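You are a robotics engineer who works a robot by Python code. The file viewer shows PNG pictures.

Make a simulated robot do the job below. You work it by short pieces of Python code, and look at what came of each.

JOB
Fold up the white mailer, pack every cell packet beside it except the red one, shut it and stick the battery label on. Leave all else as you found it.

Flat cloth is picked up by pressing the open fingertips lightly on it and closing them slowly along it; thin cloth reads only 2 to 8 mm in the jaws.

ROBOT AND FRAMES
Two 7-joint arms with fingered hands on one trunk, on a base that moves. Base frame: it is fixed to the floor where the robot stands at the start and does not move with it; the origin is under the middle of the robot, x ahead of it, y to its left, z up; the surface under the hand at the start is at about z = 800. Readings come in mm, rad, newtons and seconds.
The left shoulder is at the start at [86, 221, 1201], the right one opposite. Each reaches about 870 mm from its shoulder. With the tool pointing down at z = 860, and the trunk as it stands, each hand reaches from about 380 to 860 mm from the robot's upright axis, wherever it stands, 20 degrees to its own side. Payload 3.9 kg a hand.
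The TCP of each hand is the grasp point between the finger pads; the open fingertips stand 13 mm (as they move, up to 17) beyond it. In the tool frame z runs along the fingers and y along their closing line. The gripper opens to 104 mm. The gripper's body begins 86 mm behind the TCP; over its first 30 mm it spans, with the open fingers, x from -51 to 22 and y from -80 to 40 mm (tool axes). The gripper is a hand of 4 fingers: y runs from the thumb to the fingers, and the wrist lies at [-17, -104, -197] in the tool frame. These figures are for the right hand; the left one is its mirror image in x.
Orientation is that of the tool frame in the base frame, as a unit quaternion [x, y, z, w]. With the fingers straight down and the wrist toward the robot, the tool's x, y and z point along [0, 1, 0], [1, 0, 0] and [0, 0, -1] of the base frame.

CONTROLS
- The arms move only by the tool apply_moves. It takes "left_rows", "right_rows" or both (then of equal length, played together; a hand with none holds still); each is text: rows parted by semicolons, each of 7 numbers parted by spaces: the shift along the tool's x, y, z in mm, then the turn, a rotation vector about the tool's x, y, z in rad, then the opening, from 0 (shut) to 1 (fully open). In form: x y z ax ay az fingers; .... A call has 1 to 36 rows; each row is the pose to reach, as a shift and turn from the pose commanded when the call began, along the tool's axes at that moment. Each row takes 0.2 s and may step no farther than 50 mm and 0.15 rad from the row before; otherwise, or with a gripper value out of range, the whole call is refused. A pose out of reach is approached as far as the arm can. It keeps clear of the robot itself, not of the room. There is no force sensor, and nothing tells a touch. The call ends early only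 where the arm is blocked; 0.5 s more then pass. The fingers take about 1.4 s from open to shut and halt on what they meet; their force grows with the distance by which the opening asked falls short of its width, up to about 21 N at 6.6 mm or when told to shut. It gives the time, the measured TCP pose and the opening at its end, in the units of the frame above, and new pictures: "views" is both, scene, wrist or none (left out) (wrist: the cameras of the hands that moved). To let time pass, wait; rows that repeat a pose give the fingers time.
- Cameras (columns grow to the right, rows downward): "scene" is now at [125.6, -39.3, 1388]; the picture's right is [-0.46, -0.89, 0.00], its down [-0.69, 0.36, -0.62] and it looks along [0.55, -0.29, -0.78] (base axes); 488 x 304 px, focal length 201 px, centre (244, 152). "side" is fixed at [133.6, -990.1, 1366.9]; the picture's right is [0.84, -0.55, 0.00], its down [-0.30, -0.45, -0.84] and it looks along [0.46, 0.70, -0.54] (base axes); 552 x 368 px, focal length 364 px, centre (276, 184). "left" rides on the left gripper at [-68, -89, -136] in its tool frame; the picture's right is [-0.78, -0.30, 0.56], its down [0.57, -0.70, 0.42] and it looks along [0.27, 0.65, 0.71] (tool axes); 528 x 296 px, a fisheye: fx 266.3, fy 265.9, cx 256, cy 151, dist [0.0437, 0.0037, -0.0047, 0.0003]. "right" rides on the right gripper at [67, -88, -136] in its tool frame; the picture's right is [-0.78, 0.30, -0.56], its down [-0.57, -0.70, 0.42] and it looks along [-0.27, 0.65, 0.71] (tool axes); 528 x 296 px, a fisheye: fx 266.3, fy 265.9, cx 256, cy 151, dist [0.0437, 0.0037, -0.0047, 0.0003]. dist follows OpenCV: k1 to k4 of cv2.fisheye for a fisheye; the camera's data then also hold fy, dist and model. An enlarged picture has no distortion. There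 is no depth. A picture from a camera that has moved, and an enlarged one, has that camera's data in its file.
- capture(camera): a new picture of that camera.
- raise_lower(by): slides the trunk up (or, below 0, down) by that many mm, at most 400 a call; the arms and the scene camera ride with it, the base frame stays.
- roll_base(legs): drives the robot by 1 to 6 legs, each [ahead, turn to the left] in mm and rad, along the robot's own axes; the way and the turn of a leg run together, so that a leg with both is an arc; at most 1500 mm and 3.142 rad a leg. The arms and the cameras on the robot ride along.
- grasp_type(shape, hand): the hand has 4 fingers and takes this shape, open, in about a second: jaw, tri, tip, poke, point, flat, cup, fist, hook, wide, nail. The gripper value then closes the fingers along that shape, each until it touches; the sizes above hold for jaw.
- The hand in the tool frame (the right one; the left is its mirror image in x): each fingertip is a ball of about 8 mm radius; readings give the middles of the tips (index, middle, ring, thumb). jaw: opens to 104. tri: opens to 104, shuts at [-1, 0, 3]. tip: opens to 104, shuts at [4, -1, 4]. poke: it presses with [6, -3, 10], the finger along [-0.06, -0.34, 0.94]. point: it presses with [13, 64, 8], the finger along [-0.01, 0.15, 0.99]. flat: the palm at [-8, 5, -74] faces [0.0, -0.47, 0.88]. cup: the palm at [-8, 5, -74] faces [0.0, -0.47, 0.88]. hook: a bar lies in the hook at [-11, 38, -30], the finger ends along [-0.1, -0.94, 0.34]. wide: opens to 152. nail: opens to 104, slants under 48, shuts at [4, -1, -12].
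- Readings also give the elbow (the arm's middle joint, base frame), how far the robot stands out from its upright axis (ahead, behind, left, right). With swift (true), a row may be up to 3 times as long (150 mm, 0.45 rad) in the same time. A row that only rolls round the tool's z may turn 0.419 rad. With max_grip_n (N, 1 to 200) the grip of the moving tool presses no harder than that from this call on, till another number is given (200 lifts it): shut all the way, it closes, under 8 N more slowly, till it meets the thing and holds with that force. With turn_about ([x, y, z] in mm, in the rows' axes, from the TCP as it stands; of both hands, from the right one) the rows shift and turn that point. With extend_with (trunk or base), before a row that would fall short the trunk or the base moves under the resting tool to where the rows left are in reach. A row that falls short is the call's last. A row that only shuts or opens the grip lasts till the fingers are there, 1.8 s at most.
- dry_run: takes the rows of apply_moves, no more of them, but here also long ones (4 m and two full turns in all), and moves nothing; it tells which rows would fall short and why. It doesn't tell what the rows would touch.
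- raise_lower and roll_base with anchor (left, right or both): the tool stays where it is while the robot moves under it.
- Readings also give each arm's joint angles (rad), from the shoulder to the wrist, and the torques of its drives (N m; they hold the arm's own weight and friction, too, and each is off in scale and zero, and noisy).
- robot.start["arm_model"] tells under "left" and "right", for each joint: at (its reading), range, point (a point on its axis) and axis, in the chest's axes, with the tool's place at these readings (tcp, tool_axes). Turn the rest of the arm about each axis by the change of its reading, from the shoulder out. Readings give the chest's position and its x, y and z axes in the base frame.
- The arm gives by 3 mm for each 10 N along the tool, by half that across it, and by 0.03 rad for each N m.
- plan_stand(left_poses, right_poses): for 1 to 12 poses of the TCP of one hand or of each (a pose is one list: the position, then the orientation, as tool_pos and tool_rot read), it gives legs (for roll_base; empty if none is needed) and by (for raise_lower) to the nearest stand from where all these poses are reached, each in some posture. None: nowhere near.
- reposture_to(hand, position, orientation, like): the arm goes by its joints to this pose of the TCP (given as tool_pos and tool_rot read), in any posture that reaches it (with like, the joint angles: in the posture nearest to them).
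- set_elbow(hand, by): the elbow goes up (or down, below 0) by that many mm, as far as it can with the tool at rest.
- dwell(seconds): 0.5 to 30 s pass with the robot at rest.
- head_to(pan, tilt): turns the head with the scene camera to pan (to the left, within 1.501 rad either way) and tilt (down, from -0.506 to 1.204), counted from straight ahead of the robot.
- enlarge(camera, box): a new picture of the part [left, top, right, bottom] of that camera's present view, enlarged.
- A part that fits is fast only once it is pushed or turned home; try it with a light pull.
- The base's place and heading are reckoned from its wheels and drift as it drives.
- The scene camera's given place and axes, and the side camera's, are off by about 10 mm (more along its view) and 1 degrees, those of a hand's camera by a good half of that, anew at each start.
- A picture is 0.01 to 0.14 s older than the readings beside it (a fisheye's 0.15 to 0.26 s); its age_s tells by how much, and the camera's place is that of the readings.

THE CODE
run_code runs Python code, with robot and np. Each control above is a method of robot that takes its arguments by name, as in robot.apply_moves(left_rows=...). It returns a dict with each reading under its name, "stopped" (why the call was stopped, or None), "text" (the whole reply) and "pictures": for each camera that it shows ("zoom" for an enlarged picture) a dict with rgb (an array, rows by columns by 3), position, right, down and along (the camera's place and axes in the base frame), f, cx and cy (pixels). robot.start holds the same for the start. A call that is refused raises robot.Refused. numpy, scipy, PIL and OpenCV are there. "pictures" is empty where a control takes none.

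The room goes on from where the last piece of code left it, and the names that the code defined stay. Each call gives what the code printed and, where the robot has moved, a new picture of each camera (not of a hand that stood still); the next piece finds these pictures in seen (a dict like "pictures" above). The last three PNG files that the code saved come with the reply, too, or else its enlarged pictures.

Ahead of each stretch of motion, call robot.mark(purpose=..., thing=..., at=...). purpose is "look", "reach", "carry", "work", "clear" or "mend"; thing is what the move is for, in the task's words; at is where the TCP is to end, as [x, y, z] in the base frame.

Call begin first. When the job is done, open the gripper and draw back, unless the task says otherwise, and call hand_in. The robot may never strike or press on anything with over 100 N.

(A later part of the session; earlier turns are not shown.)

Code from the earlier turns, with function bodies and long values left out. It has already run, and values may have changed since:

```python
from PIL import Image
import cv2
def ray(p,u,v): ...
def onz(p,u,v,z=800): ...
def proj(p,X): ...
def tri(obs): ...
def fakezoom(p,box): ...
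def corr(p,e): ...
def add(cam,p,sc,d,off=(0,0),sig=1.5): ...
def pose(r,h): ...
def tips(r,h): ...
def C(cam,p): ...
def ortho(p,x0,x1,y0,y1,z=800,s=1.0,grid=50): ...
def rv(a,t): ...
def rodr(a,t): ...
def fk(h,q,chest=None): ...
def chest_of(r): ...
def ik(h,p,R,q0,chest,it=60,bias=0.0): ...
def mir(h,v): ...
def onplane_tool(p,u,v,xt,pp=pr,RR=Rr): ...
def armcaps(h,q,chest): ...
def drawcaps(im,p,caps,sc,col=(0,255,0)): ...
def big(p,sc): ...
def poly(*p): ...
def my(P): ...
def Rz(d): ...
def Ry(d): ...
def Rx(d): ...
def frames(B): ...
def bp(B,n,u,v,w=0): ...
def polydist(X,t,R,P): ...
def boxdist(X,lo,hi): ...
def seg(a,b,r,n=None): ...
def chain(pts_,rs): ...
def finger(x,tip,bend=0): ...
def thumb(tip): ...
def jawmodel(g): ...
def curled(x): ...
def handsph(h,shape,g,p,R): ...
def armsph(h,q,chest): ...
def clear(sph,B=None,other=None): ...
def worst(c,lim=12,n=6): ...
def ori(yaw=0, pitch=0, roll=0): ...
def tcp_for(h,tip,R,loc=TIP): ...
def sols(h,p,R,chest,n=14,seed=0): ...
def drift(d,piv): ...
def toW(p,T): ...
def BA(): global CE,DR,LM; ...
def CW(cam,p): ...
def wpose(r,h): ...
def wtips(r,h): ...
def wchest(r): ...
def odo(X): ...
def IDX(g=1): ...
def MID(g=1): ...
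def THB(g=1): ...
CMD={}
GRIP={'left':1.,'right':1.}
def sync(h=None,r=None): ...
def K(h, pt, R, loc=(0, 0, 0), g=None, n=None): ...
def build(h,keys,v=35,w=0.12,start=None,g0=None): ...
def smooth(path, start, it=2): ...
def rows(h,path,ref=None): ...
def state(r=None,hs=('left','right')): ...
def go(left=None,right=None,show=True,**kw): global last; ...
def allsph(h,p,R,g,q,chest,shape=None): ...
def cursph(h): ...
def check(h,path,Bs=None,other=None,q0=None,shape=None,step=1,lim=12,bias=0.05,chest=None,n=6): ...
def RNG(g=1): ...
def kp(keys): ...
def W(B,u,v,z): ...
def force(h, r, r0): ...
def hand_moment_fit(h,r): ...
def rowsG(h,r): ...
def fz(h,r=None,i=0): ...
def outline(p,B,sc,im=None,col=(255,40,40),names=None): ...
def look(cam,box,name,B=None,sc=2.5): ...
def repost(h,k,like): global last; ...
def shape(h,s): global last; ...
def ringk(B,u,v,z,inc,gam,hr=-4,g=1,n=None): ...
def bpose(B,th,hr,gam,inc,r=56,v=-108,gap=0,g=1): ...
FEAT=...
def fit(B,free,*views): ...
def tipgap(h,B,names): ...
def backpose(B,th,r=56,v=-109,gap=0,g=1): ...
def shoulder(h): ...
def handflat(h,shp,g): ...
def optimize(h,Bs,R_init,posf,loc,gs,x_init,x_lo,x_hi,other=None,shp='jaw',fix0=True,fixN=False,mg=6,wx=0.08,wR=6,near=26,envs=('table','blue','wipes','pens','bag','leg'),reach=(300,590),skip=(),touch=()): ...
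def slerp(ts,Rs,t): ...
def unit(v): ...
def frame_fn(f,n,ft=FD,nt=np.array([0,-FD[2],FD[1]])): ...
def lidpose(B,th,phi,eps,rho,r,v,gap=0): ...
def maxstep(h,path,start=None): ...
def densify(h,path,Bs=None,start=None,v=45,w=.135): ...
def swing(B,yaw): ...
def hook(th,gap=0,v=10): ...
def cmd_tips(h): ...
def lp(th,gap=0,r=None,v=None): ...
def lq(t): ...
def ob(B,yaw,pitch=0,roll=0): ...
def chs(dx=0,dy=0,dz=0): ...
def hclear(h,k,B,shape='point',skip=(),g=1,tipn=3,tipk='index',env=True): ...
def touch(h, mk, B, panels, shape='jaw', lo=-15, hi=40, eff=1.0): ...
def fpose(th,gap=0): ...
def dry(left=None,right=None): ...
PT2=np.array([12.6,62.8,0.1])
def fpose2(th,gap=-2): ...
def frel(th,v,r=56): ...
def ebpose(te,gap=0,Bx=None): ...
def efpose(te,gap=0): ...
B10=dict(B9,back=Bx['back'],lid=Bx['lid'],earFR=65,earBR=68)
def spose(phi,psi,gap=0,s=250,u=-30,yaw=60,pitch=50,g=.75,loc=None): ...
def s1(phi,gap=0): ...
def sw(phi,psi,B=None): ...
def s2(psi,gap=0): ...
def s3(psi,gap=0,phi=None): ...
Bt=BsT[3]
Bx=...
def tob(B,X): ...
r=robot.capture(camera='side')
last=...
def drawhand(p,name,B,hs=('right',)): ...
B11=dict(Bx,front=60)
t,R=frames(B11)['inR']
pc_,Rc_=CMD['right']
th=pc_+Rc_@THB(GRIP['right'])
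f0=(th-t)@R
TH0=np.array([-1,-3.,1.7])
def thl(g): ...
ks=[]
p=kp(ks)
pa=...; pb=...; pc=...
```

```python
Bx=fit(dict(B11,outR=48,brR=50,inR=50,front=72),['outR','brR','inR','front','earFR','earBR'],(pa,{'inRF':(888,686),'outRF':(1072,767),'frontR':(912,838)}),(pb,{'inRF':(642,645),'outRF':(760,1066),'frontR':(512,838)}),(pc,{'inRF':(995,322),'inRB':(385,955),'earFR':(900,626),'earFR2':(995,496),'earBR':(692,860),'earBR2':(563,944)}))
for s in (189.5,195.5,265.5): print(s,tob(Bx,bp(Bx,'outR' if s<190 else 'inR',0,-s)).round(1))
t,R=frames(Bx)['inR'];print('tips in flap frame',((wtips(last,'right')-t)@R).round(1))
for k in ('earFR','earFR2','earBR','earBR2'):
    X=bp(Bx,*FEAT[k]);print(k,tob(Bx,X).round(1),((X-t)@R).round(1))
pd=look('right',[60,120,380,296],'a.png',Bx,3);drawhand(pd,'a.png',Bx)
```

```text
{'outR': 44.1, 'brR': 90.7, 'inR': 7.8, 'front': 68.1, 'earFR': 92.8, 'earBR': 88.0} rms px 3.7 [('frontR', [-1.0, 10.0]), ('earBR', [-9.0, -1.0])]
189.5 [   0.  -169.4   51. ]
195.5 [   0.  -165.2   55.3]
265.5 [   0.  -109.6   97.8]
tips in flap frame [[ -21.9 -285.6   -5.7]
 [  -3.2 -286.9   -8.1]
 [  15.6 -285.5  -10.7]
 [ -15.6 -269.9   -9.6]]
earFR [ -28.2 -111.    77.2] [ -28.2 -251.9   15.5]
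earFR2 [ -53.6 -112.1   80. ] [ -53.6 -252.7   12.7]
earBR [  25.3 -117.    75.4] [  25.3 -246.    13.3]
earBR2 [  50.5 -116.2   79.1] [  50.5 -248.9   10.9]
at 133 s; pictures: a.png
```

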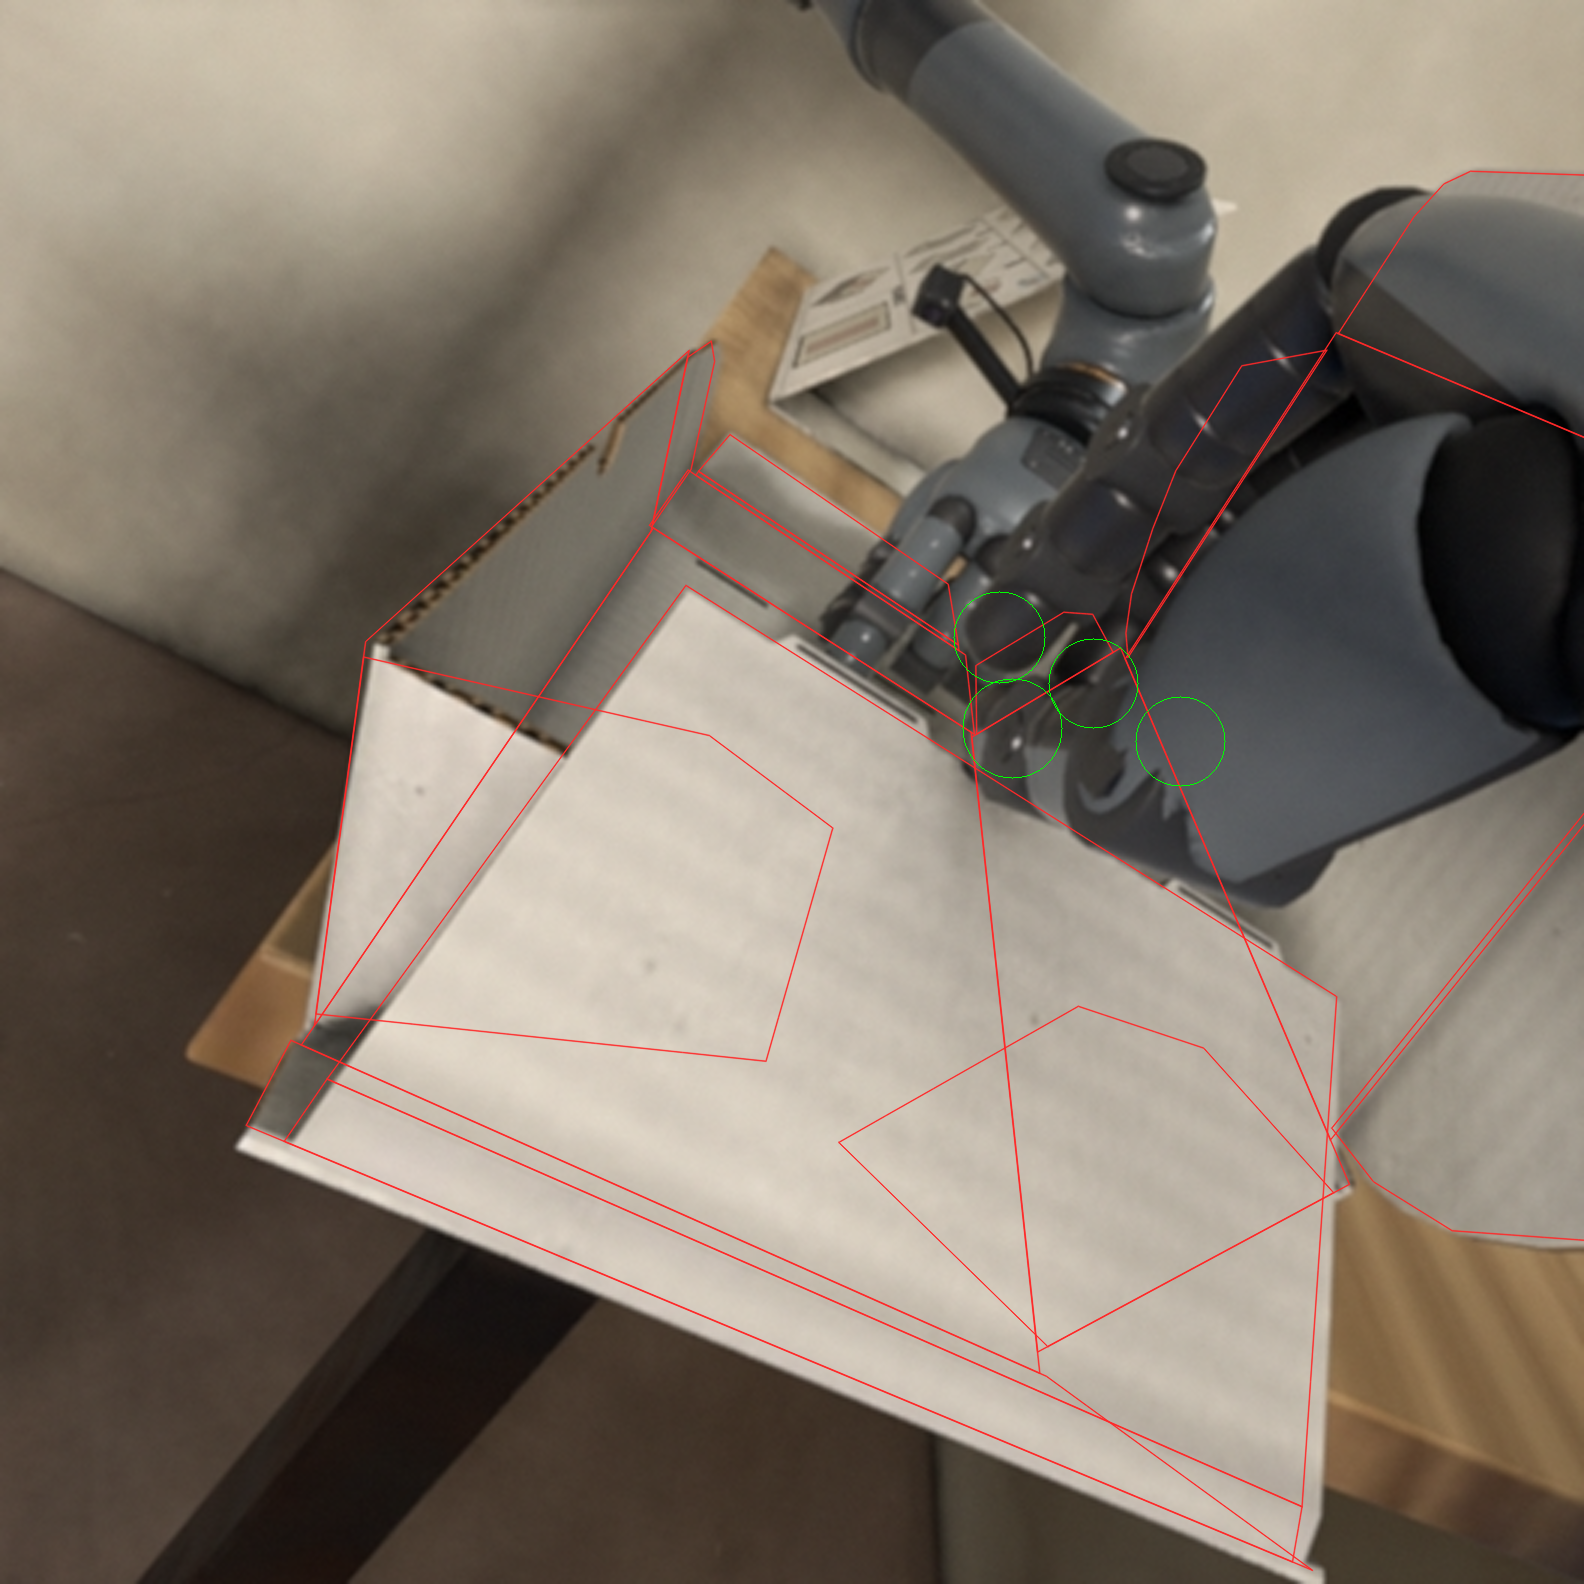

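```python
B12=dict(Bx,front=70,earFR=90)
def vz(v,z,u=0): return W(B10,u,v,z)
ks=[K('right',vz(-120,121,-13),ob(B10,90,37),thl(0),g=0,n=1),K('right',vz(-134,136,-13),ob(B10,90,36),thl(0),g=0,n=1),K('right',vz(-154,147,-13),ob(B10,90,35),thl(.1),g=.1,n=1),
    K('right',vz(-160,160,-1),ob(B10,90,33),MID(.25),g=.25,n=1),K('right',vz(-180,154,-1),ob(B10,90,31),MID(.4),g=.4,n=1),K('right',vz(-190,140,-1),ob(B10,90,30),MID(.55),g=.55,n=1)]
p=kp(ks);Brest=dict(B12,outR=50,brR=50,inR=3)
check('right',p,Brest,cursph('left'),lim=20);print(maxstep('right',p))
if dry(right=p):
    robot.mark(purpose='mend',thing='right side wall of the white mailer',at=odo(p[-1][0]))
    go(right=p)
    pa=look('scene',[250,100,340,200],'a.png',Brest,3.5);pc=look('left',[70,0,290,130],'c.png',Brest,3);pb=look('side',[200,220,340,360],'b.png',Brest,3)
    print(tob(B11,wtips(last,'right')).round(1))
```

```text
0 [ 344. -653.  924.] [-0.   1.   0.   1.9  2.3 -1.3 -1.3]  thumb/inR:-10
1 [ 343. -667.  939.] [-0.   1.   0.1  1.9  2.2 -1.4 -1.3]  thumb/inR:-5 ring/inR:16 index/inR:16 mid/inR:16
2 [ 343. -678.  957.] [-0.   1.   0.1  1.9  2.2 -1.4 -1.2]  thumb/inR:8
3 [ 342. -714.  952.] [-0.   1.   0.2  1.9  2.2 -1.5 -1.3]  
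4 [ 340. -741.  942.] [-0.   1.   0.2  1.8  2.2 -1.6 -1.3]  
5 [ 339. -757.  925.] [-0.   1.   0.2  1.7  2.2 -1.6 -1.3]  
(35.7, 0.035)
dry: every row is in reach
right tcp [ 339.2 -756.7  923.2] err [-0.2  0.7 -1.8] rot err [ 0.1  0.1 -0.2] w 40.6 q [-0.04  1.16  0.07  1.72  2.33 -1.46 -1.43] el [-3.2, -920.1, 1082.4] 
   tips [[331.7, -725.8, 936.3], [352.7, -728.5, 935.7], [373.3, -732.3, 938.3], [337.1, -782.6, 904.0]] loc [[9.6, 32.8, 3.9], [-11.6, 31.4, 3.7], [-32.4, 30.6, 0.2], [0.3, -32.1, 3.6]] tau [7.27, 12.0, 8.34, 3.84, 0.72, 0.1, 0.12]
chest z 1193.5 clock 134.7 stopped None
[[ -21.7 -192.2  136.3]
 [  -0.5 -193.6  135.7]
 [  20.3 -196.1  138.3]
 [ -12.7 -248.6  104. ]]
at 135 s; pictures: scene, right, left, side, a.png, c.png, b.png
```

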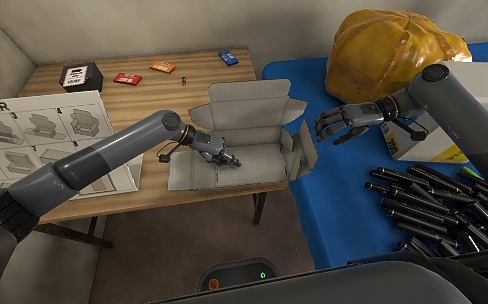

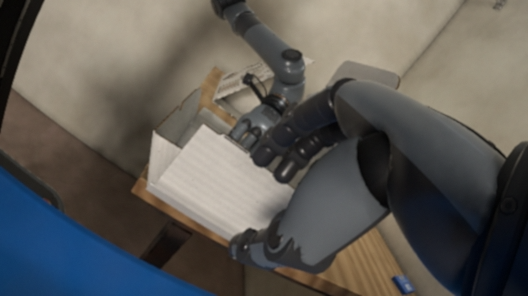

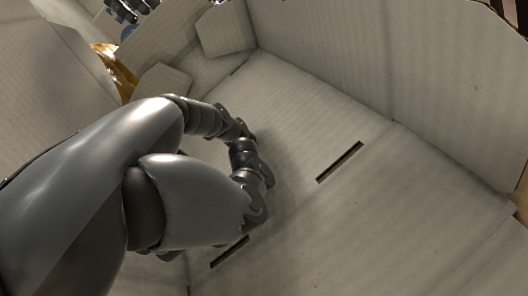

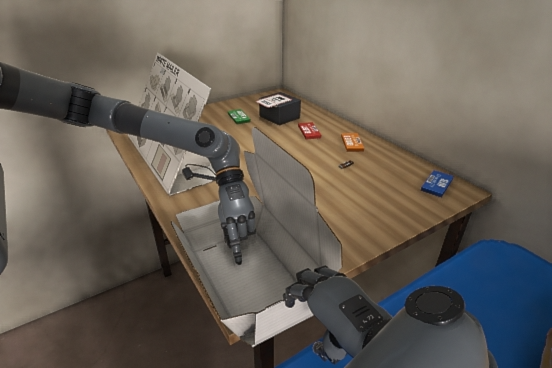

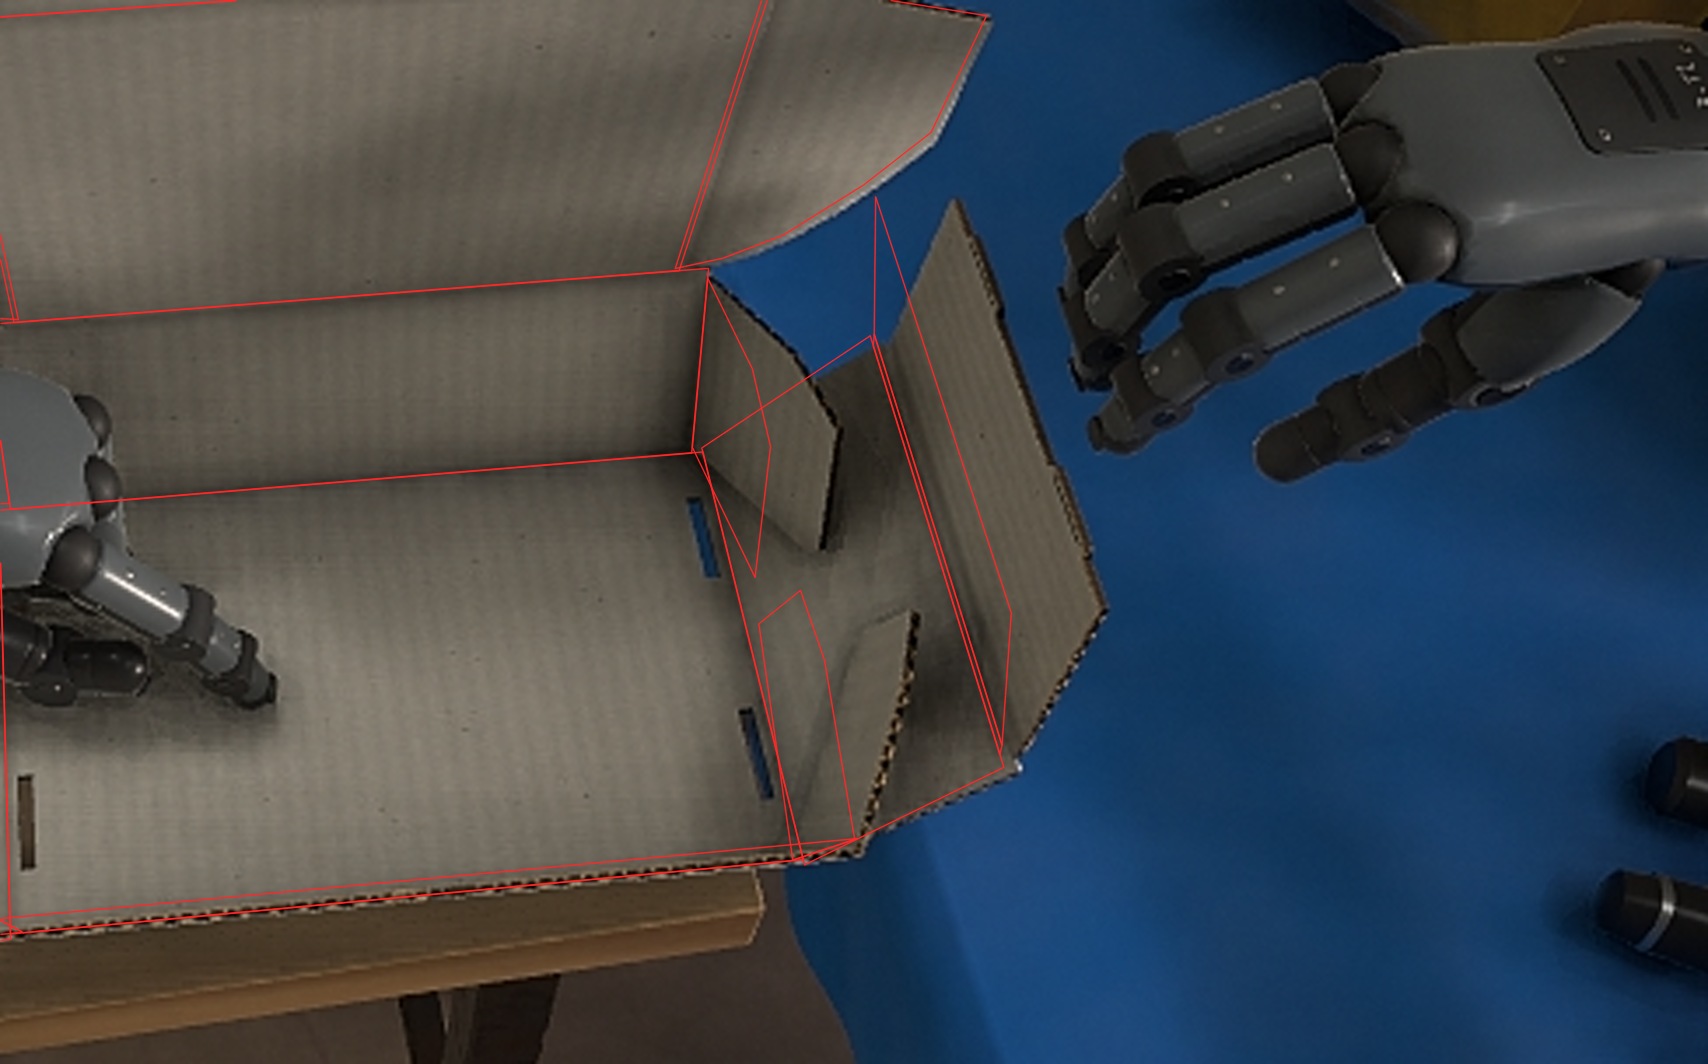

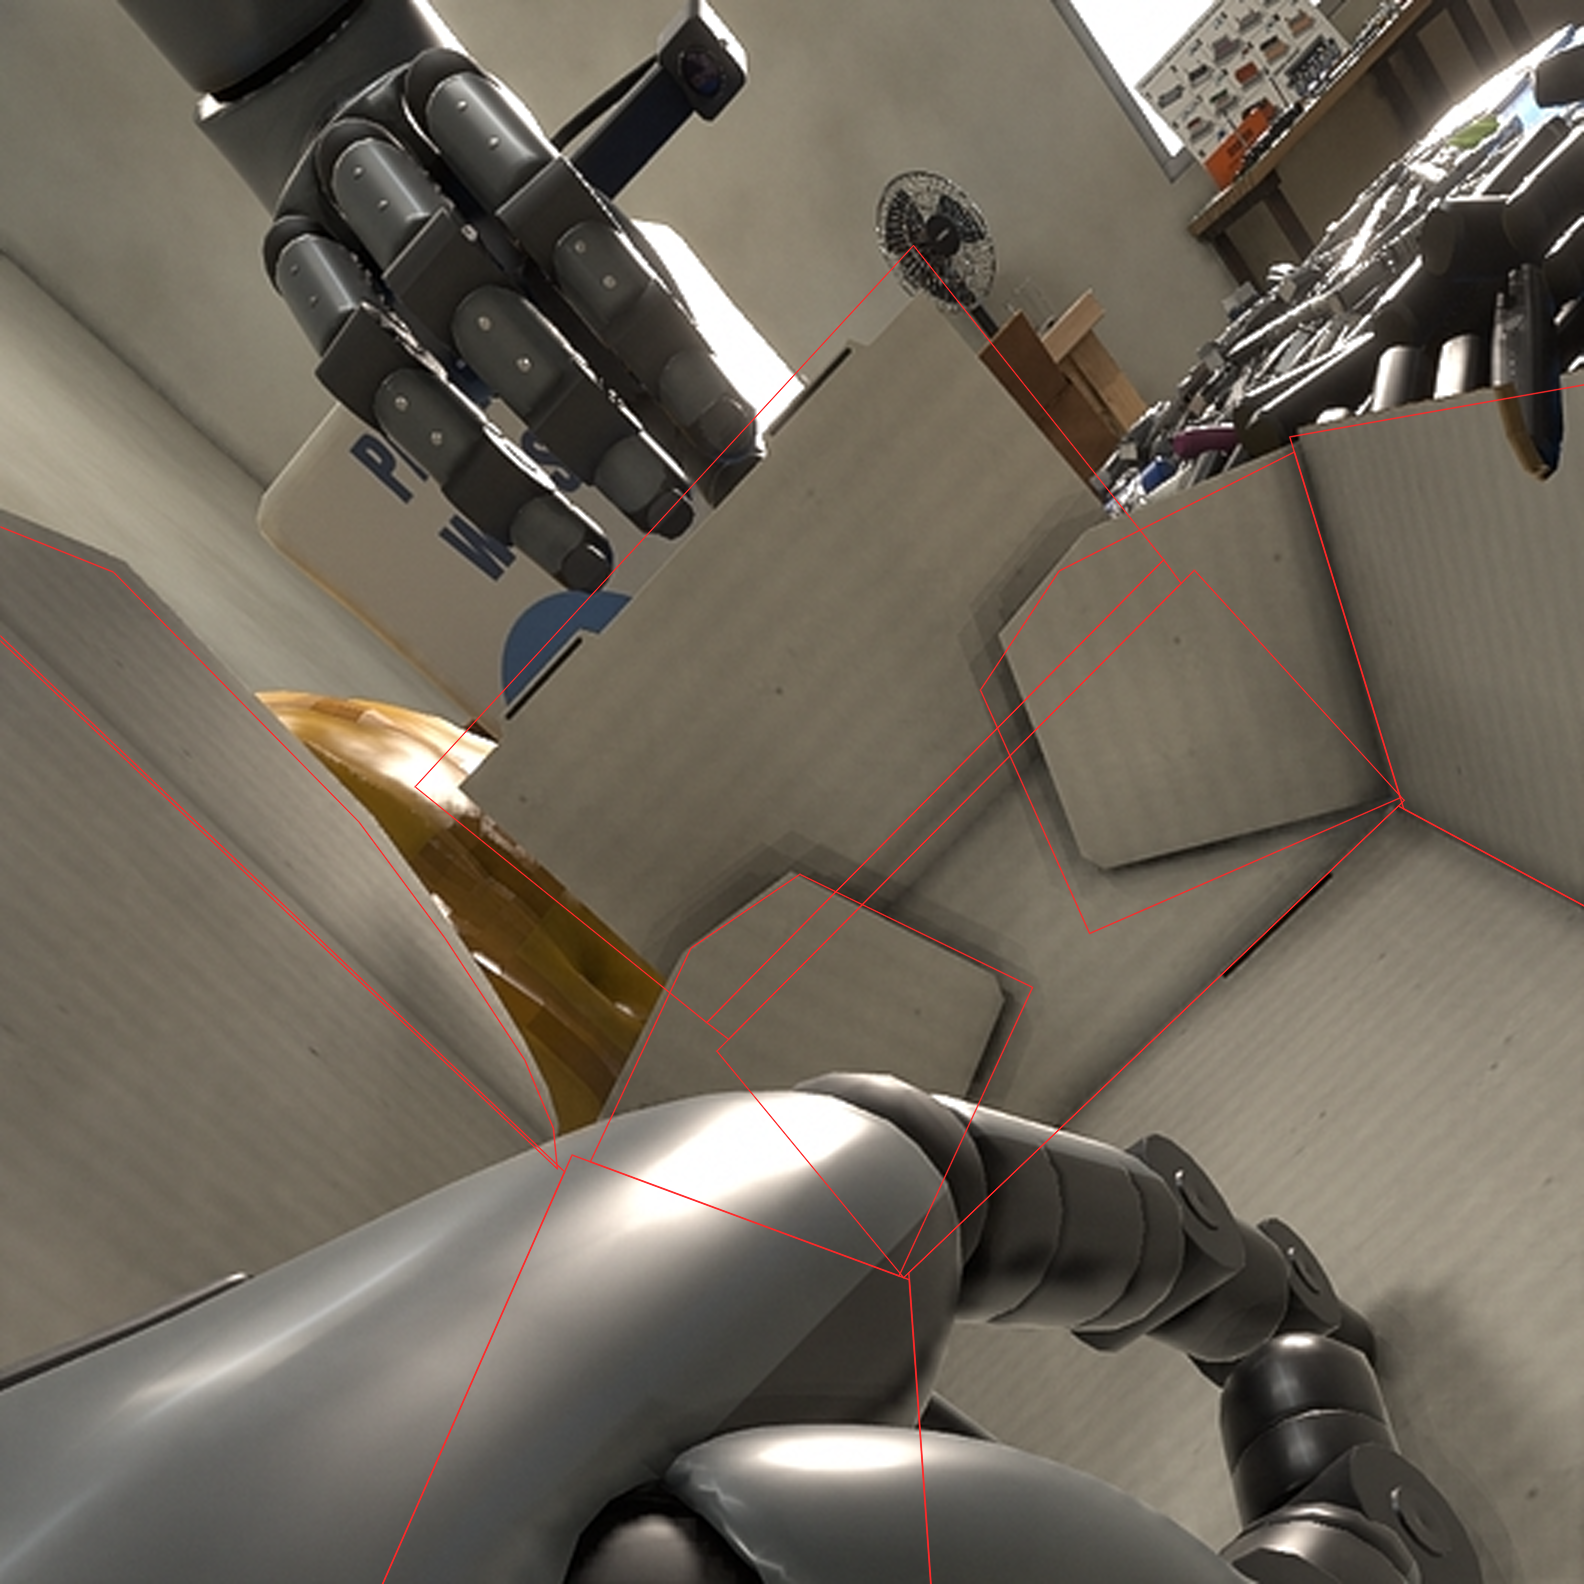

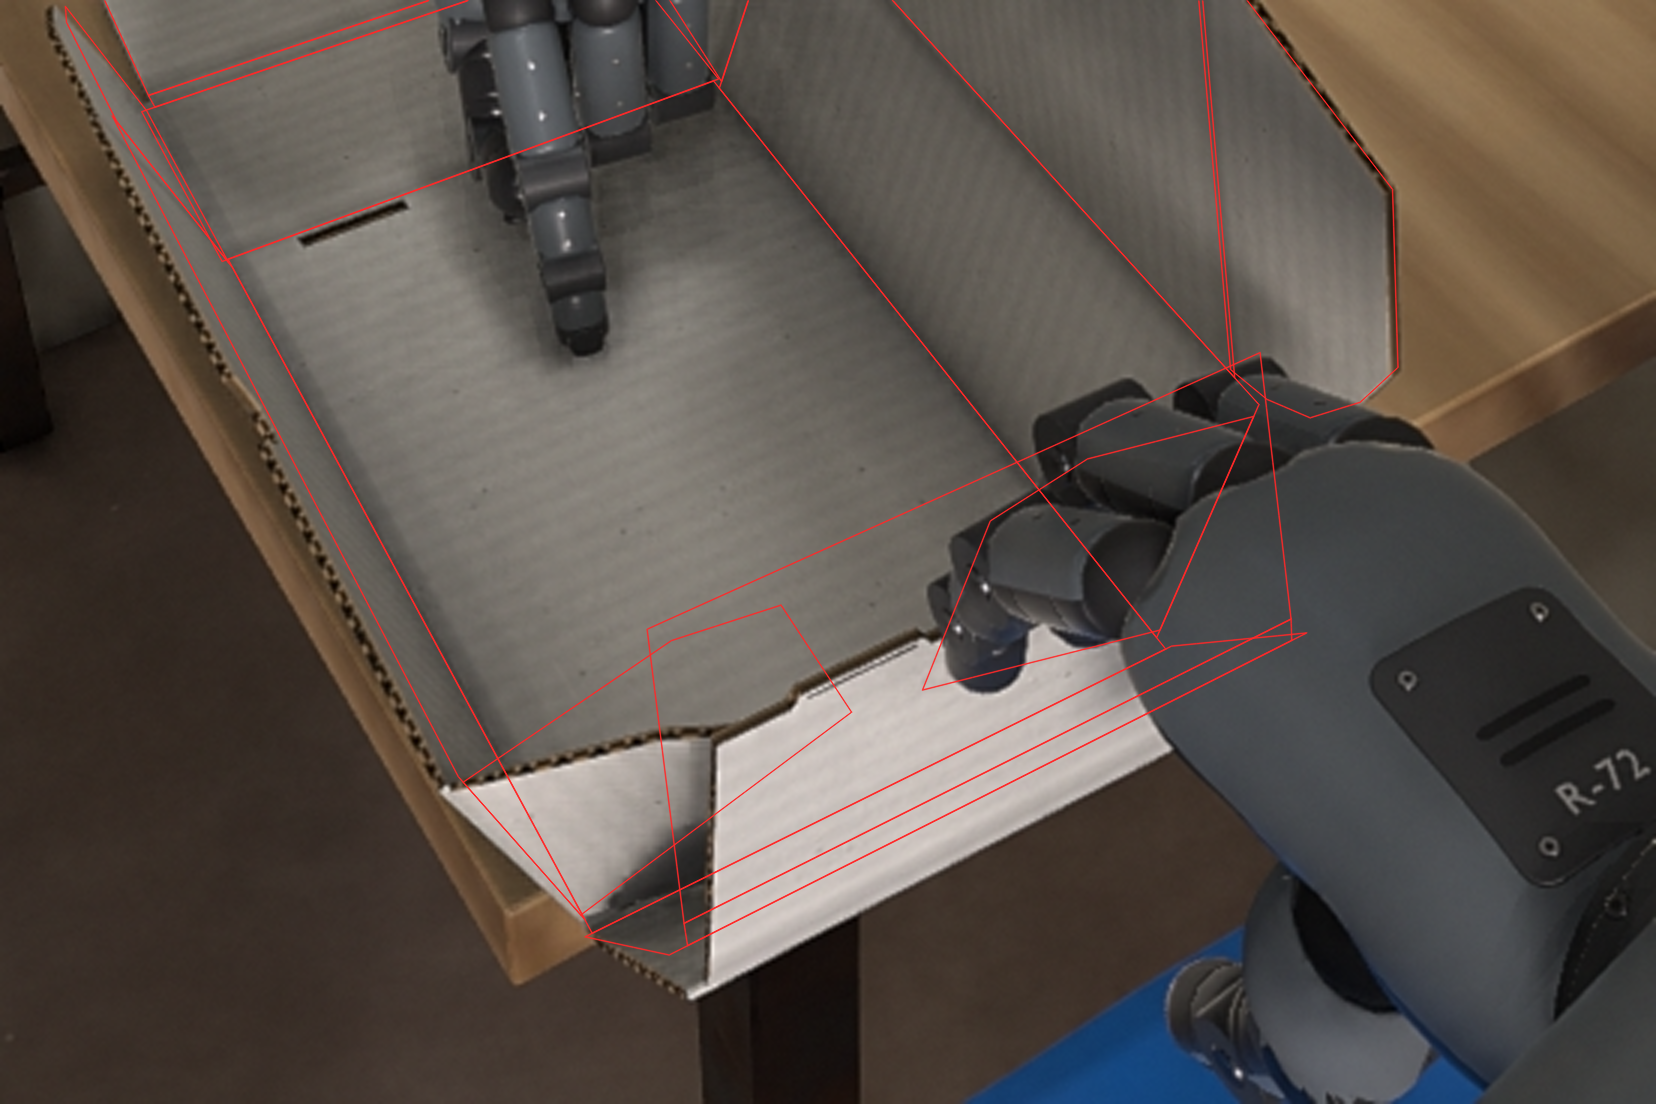

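```python
B13=fit(dict(Brest,outR=45,brR=44,inR=2,earFR=70,earBR=70,front=67),['outR','brR','front','earFR','earBR','back','lid'],(pa,{'inRF':(1105,610),'inRB':(955,202),'outRF':(1020,768),'frontR':(862,853),'earFR':(916,616),'earBR':(839,430),'earBR2':(795,352),'dustR':(990,18)}),(pb,{'inRF':(713,742),'outRF':(692,995),'frontR':(445,790)}),(pc,{'inRF':(920,292),'inRB':(462,787),'earFR':(1000,636),'earFR2':(1083,535),'earBR':(795,873),'earBR2':(685,952)}))
for s in (189.5,195.5,265.5): print(s,tob(B13,bp(B13,'outR' if s<190 else 'inR',0,-s)).round(1))
def fstate(phi,a,b,B=None): return dict(B or B13,outR=phi,brR=a,inR=b)
def fkey(phi,a,b,s,pitch=None,g=None,gap=0,rt=48,tgap=0,side='R',B=None,u=1):
    # fingertips on the inner flap at s; if pitch is None the thumb is put on the outer wall rt above the crease
    Bx=fstate(phi,a,b,B);f=bp(Bx,'inR',u,-s,-(9+gap));fb=tob(Bx,f)
    if pitch is None:
        tb=tob(Bx,bp(Bx,'outR',u,-118.3-rt,-(9+tgap)));d=fb[1:]-tb[1:];pitch=np.degrees(np.arctan2(d[1],d[0]));g=max(0,(np.linalg.norm(d)-16.5)/102.8)
    return K('right',f,ob(B10,90,pitch),MID(g),g=g,n=1),Bx,round(float(pitch)),round(float(g),2),fb.round().tolist()
plan=[dict(phi=45,a=45,b=2,s=248,pitch=32,g=.66,gap=8),dict(phi=52,a=49,b=2,s=248,pitch=35,g=.72),dict(phi=61,a=55,b=2,s=248,pitch=39,g=.75),dict(phi=70,a=62,b=3,s=248,pitch=42,g=.74),
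 dict(phi=78,a=70,b=3,s=248,rt=44,tgap=12),dict(phi=84,a=79,b=4,s=248,rt=44,tgap=5),dict(phi=88,a=88,b=5,s=248,rt=44,tgap=1),dict(phi=90,a=92,b=12,s=248,rt=43),dict(phi=90,a=92,b=24,s=248,rt=42),dict(phi=90,a=92,b=36,s=248,rt=40)]
ks=[fkey(**d) for d in plan]
for k in ks: print(k[2:],round(touch('right',lambda g:dict(k[0],p=k[0]['p']-g*frames(k[1])['inR'][1][:,2]),k[1],['inR']),1))
pV=kp([k[0] for k in ks]);BsV=[k[1] for k in ks]
check('right',pV,BsV,cursph('left'),lim=12);print(maxstep('right',pV));dry(right=pV)
```

```text
{'outR': 43.0, 'brR': 43.1, 'front': 66.4, 'earFR': 64.7, 'earBR': 69.9, 'back': 69.2, 'lid': 29.8} rms px 3.9 [('outRF', [-8.0, 1.0]), ('inRF', [5.0, -7.0]), ('earBR', [-12.0, -2.0])]
189.5 [   0.  -170.4   50.1]
195.5 [  -0.  -170.8   56. ]
265.5 [  -0.  -173.1  126. ]
(32, 0.66, [1.0, -184.0, 111.0]) -8.3
(35, 0.72, [1.0, -158.0, 117.0]) -0.4
(39, 0.75, [1.0, -133.0, 120.0]) -0.3
(42, 0.74, [1.0, -108.0, 116.0]) -0.3
(48, 0.73, [1.0, -86.0, 108.0]) -0.2
(38, 0.65, [1.0, -71.0, 95.0]) -0.2
(28, 0.59, [1.0, -62.0, 81.0]) -0.2
(19, 0.54, [1.0, -59.0, 69.0]) 32.4
(12, 0.5, [1.0, -61.0, 58.0]) 40
(5, 0.44, [1.0, -65.0, 47.0]) 40
0 [ 342. -756.  892.] [-0.   1.1  0.   1.7  2.3 -1.5 -1.5]  mid/inR:7 index/inR:7 ring/inR:9
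1 [ 343. -731.  894.] [-0.   1.   0.1  1.7  2.2 -1.5 -1.4]  mid/inR:-1 index/inR:-1 ring/inR:2
2 [ 345. -706.  893.] [-0.   0.9  0.1  1.7  2.2 -1.5 -1.4]  mid/inR:-1 index/inR:-1 ring/inR:3
3 [ 346. -679.  888.] [-0.   0.8  0.1  1.7  2.2 -1.5 -1.4]  index/inR:-1 mid/inR:-1 ring/inR:3
4 [ 348. -654.  877.] [-0.   0.7  0.1  1.7  2.2 -1.5 -1.5]  index/inR:-1 mid/inR:-1 thumb/earFR:1 ring/inR:3 thumb/outR:12
5 [ 349. -640.  872.] [-0.   0.8 -0.   1.8  2.1 -1.4 -1.3]  index/inR:-1 mid/inR:-1 ring/inR:3 thumb/earFR:4 thumb/outR:5
6 [ 349. -632.  866.] [ 0.   0.8 -0.1  1.9  1.9 -1.3 -1.2]  mid/inR:-1 index/inR:-1 thumb/outR:0 ring/inR:3 thumb/earFR:7
7 [ 349. -629.  860.] [ 0.   0.9 -0.2  2.   1.8 -1.3 -1.1]  index/inR:-1 mid/inR:-1 thumb/outR:-1 ring/inR:2 thumb/earFR:8
8 [ 349. -629.  854.] [ 0.1  1.  -0.2  2.   1.7 -1.3 -1. ]  thumb/outR:-1 index/inR:-1 mid/inR:-1 ring/inR:2 thumb/earFR:9 thumb/brR:10
9 [ 349. -631.  848.] [ 0.1  1.  -0.3  2.1  1.6 -1.2 -0.9]  thumb/outR:-1 index/inR:-1 mid/inR:-1 ring/inR:2 thumb/brR:9 thumb/earFR:9
(33.4, 0.175)
dry: every row is in reach
at 135 s; pictures: scene, side
```

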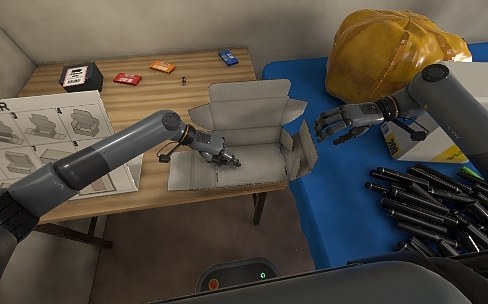

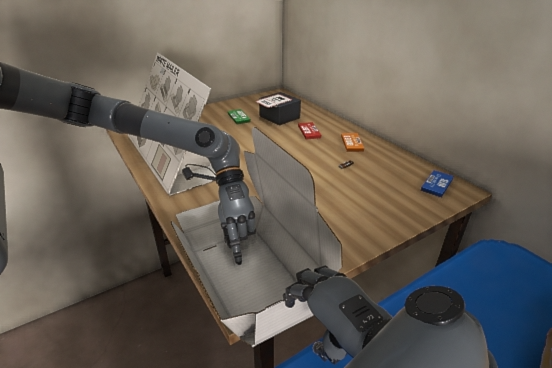

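```python
plan=[dict(phi=43,a=43,b=2,s=246,pitch=32,g=.66,gap=6),dict(phi=51,a=48,b=2,s=246,pitch=35,g=.72),dict(phi=60,a=54,b=2,s=246,pitch=38,g=.75),dict(phi=69,a=61,b=3,s=246,pitch=41,g=.74),
 dict(phi=76,a=68,b=3,s=246,pitch=42,g=.72),dict(phi=81,a=75,b=4,s=246,pitch=39,g=.67),dict(phi=85,a=82,b=4,s=246,rt=44,tgap=3),dict(phi=88,a=88,b=5,s=246,rt=44,tgap=1)]
ks=[fkey(**d) for d in plan];print([k[2:] for k in ks])
pV=kp([k[0] for k in ks]);BsV=[k[1] for k in ks]
pc_,Rc_=CMD['left'];tc=pc_+Rc_@mir('left',PT2)
pLb=[(tc+Rz(d)@(pc_-tc),Rz(d)@Rc_,1.) for d in (0,0,0,2,4.5,7,9,10)]
print(maxstep('right',pV))
if dry(right=pV,left=pLb):
    robot.mark(purpose='work',thing='right side wall of the white mailer',at=odo(pV[-1][0]))
    go(right=pV,left=pLb);print(fz('left'),fz('right',i=1))
    Bt=dict(BsV[-1],front=80,back=80,earFR=90,earBR=90)
    pa=look('scene',[230,100,330,200],'a.png',Bt,3.5);pc=look('left',[70,0,290,130],'c.png',Bt,3);pb=look('side',[190,220,340,360],'b.png',Bt,3)
    print(tob(B11,wtips(last,'right')).round(1))
```

```text
[(32, 0.66, [1.0, -188.0, 106.0]), (35, 0.72, [1.0, -161.0, 114.0]), (38, 0.75, [1.0, -137.0, 118.0]), (41, 0.74, [1.0, -112.0, 116.0]), (42, 0.72, [1.0, -93.0, 109.0]), (39, 0.67, [1.0, -80.0, 100.0]), (36, 0.61, [1.0, -70.0, 91.0]), (29, 0.57, [1.0, -64.0, 81.0])]
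(38.3, 0.125)
dry: every row is in reach
left tcp [ 379.1 -434.2  794.8] err [-2.4 -4.   8.1] rot err [-2.2 -0.1  0.5] w 96.0 q [ 0.67  0.82 -1.03  1.83  1.6  -0.8  -0.85] el [181.1, -34.8, 1047.1] 
   tips [[363.8, -493.9, 808.0], [390.4, -416.1, 848.1], [410.4, -412.3, 852.5], [360.1, -457.1, 827.2]] loc [[-12.9, 61.7, -0.2], [10.7, -6.9, -56.0], [30.6, -10.5, -61.2], [-18.0, 30.0, -26.7]] tau [7.02, 3.44, 1.36, 2.94, -0.77, -1.51, -0.1]
right tcp [ 348.7 -634.5  876.7] err [-0.6 -1.4 10.2] rot err [ 1.6 -1.  -0.2] w 57.5 q [ 0.04  1.02 -0.18  1.9   2.13 -1.18 -1.34] el [15.0, -896.2, 1039.4] 
   tips [[340.4, -600.2, 891.9], [361.5, -603.1, 893.0], [383.4, -604.4, 896.2], [346.9, -665.0, 855.6]] loc [[10.3, 36.8, 3.8], [-11.0, 35.9, 2.4], [-32.9, 37.5, 0.0], [0.0, -37.1, 2.7]] tau [2.09, 6.3, 0.26, 3.83, -1.63, -0.2, -0.06]
chest z 1193.7 clock 136.9 stopped None
resid [0.62 1.83 0.35] Jz [0.09 0.12 0.02] Fz 12.6 resid [2.16 0.3  0.37] Jz [0.17 0.05 0.01] Fz 12.0
[[ -20.9  -66.3   91.9]
 [   0.4  -67.9   93. ]
 [  22.3  -67.8   96.2]
 [ -10.3 -130.6   55.6]]
at 137 s; pictures: scene, right, left, side, a.png, c.png, b.png
```

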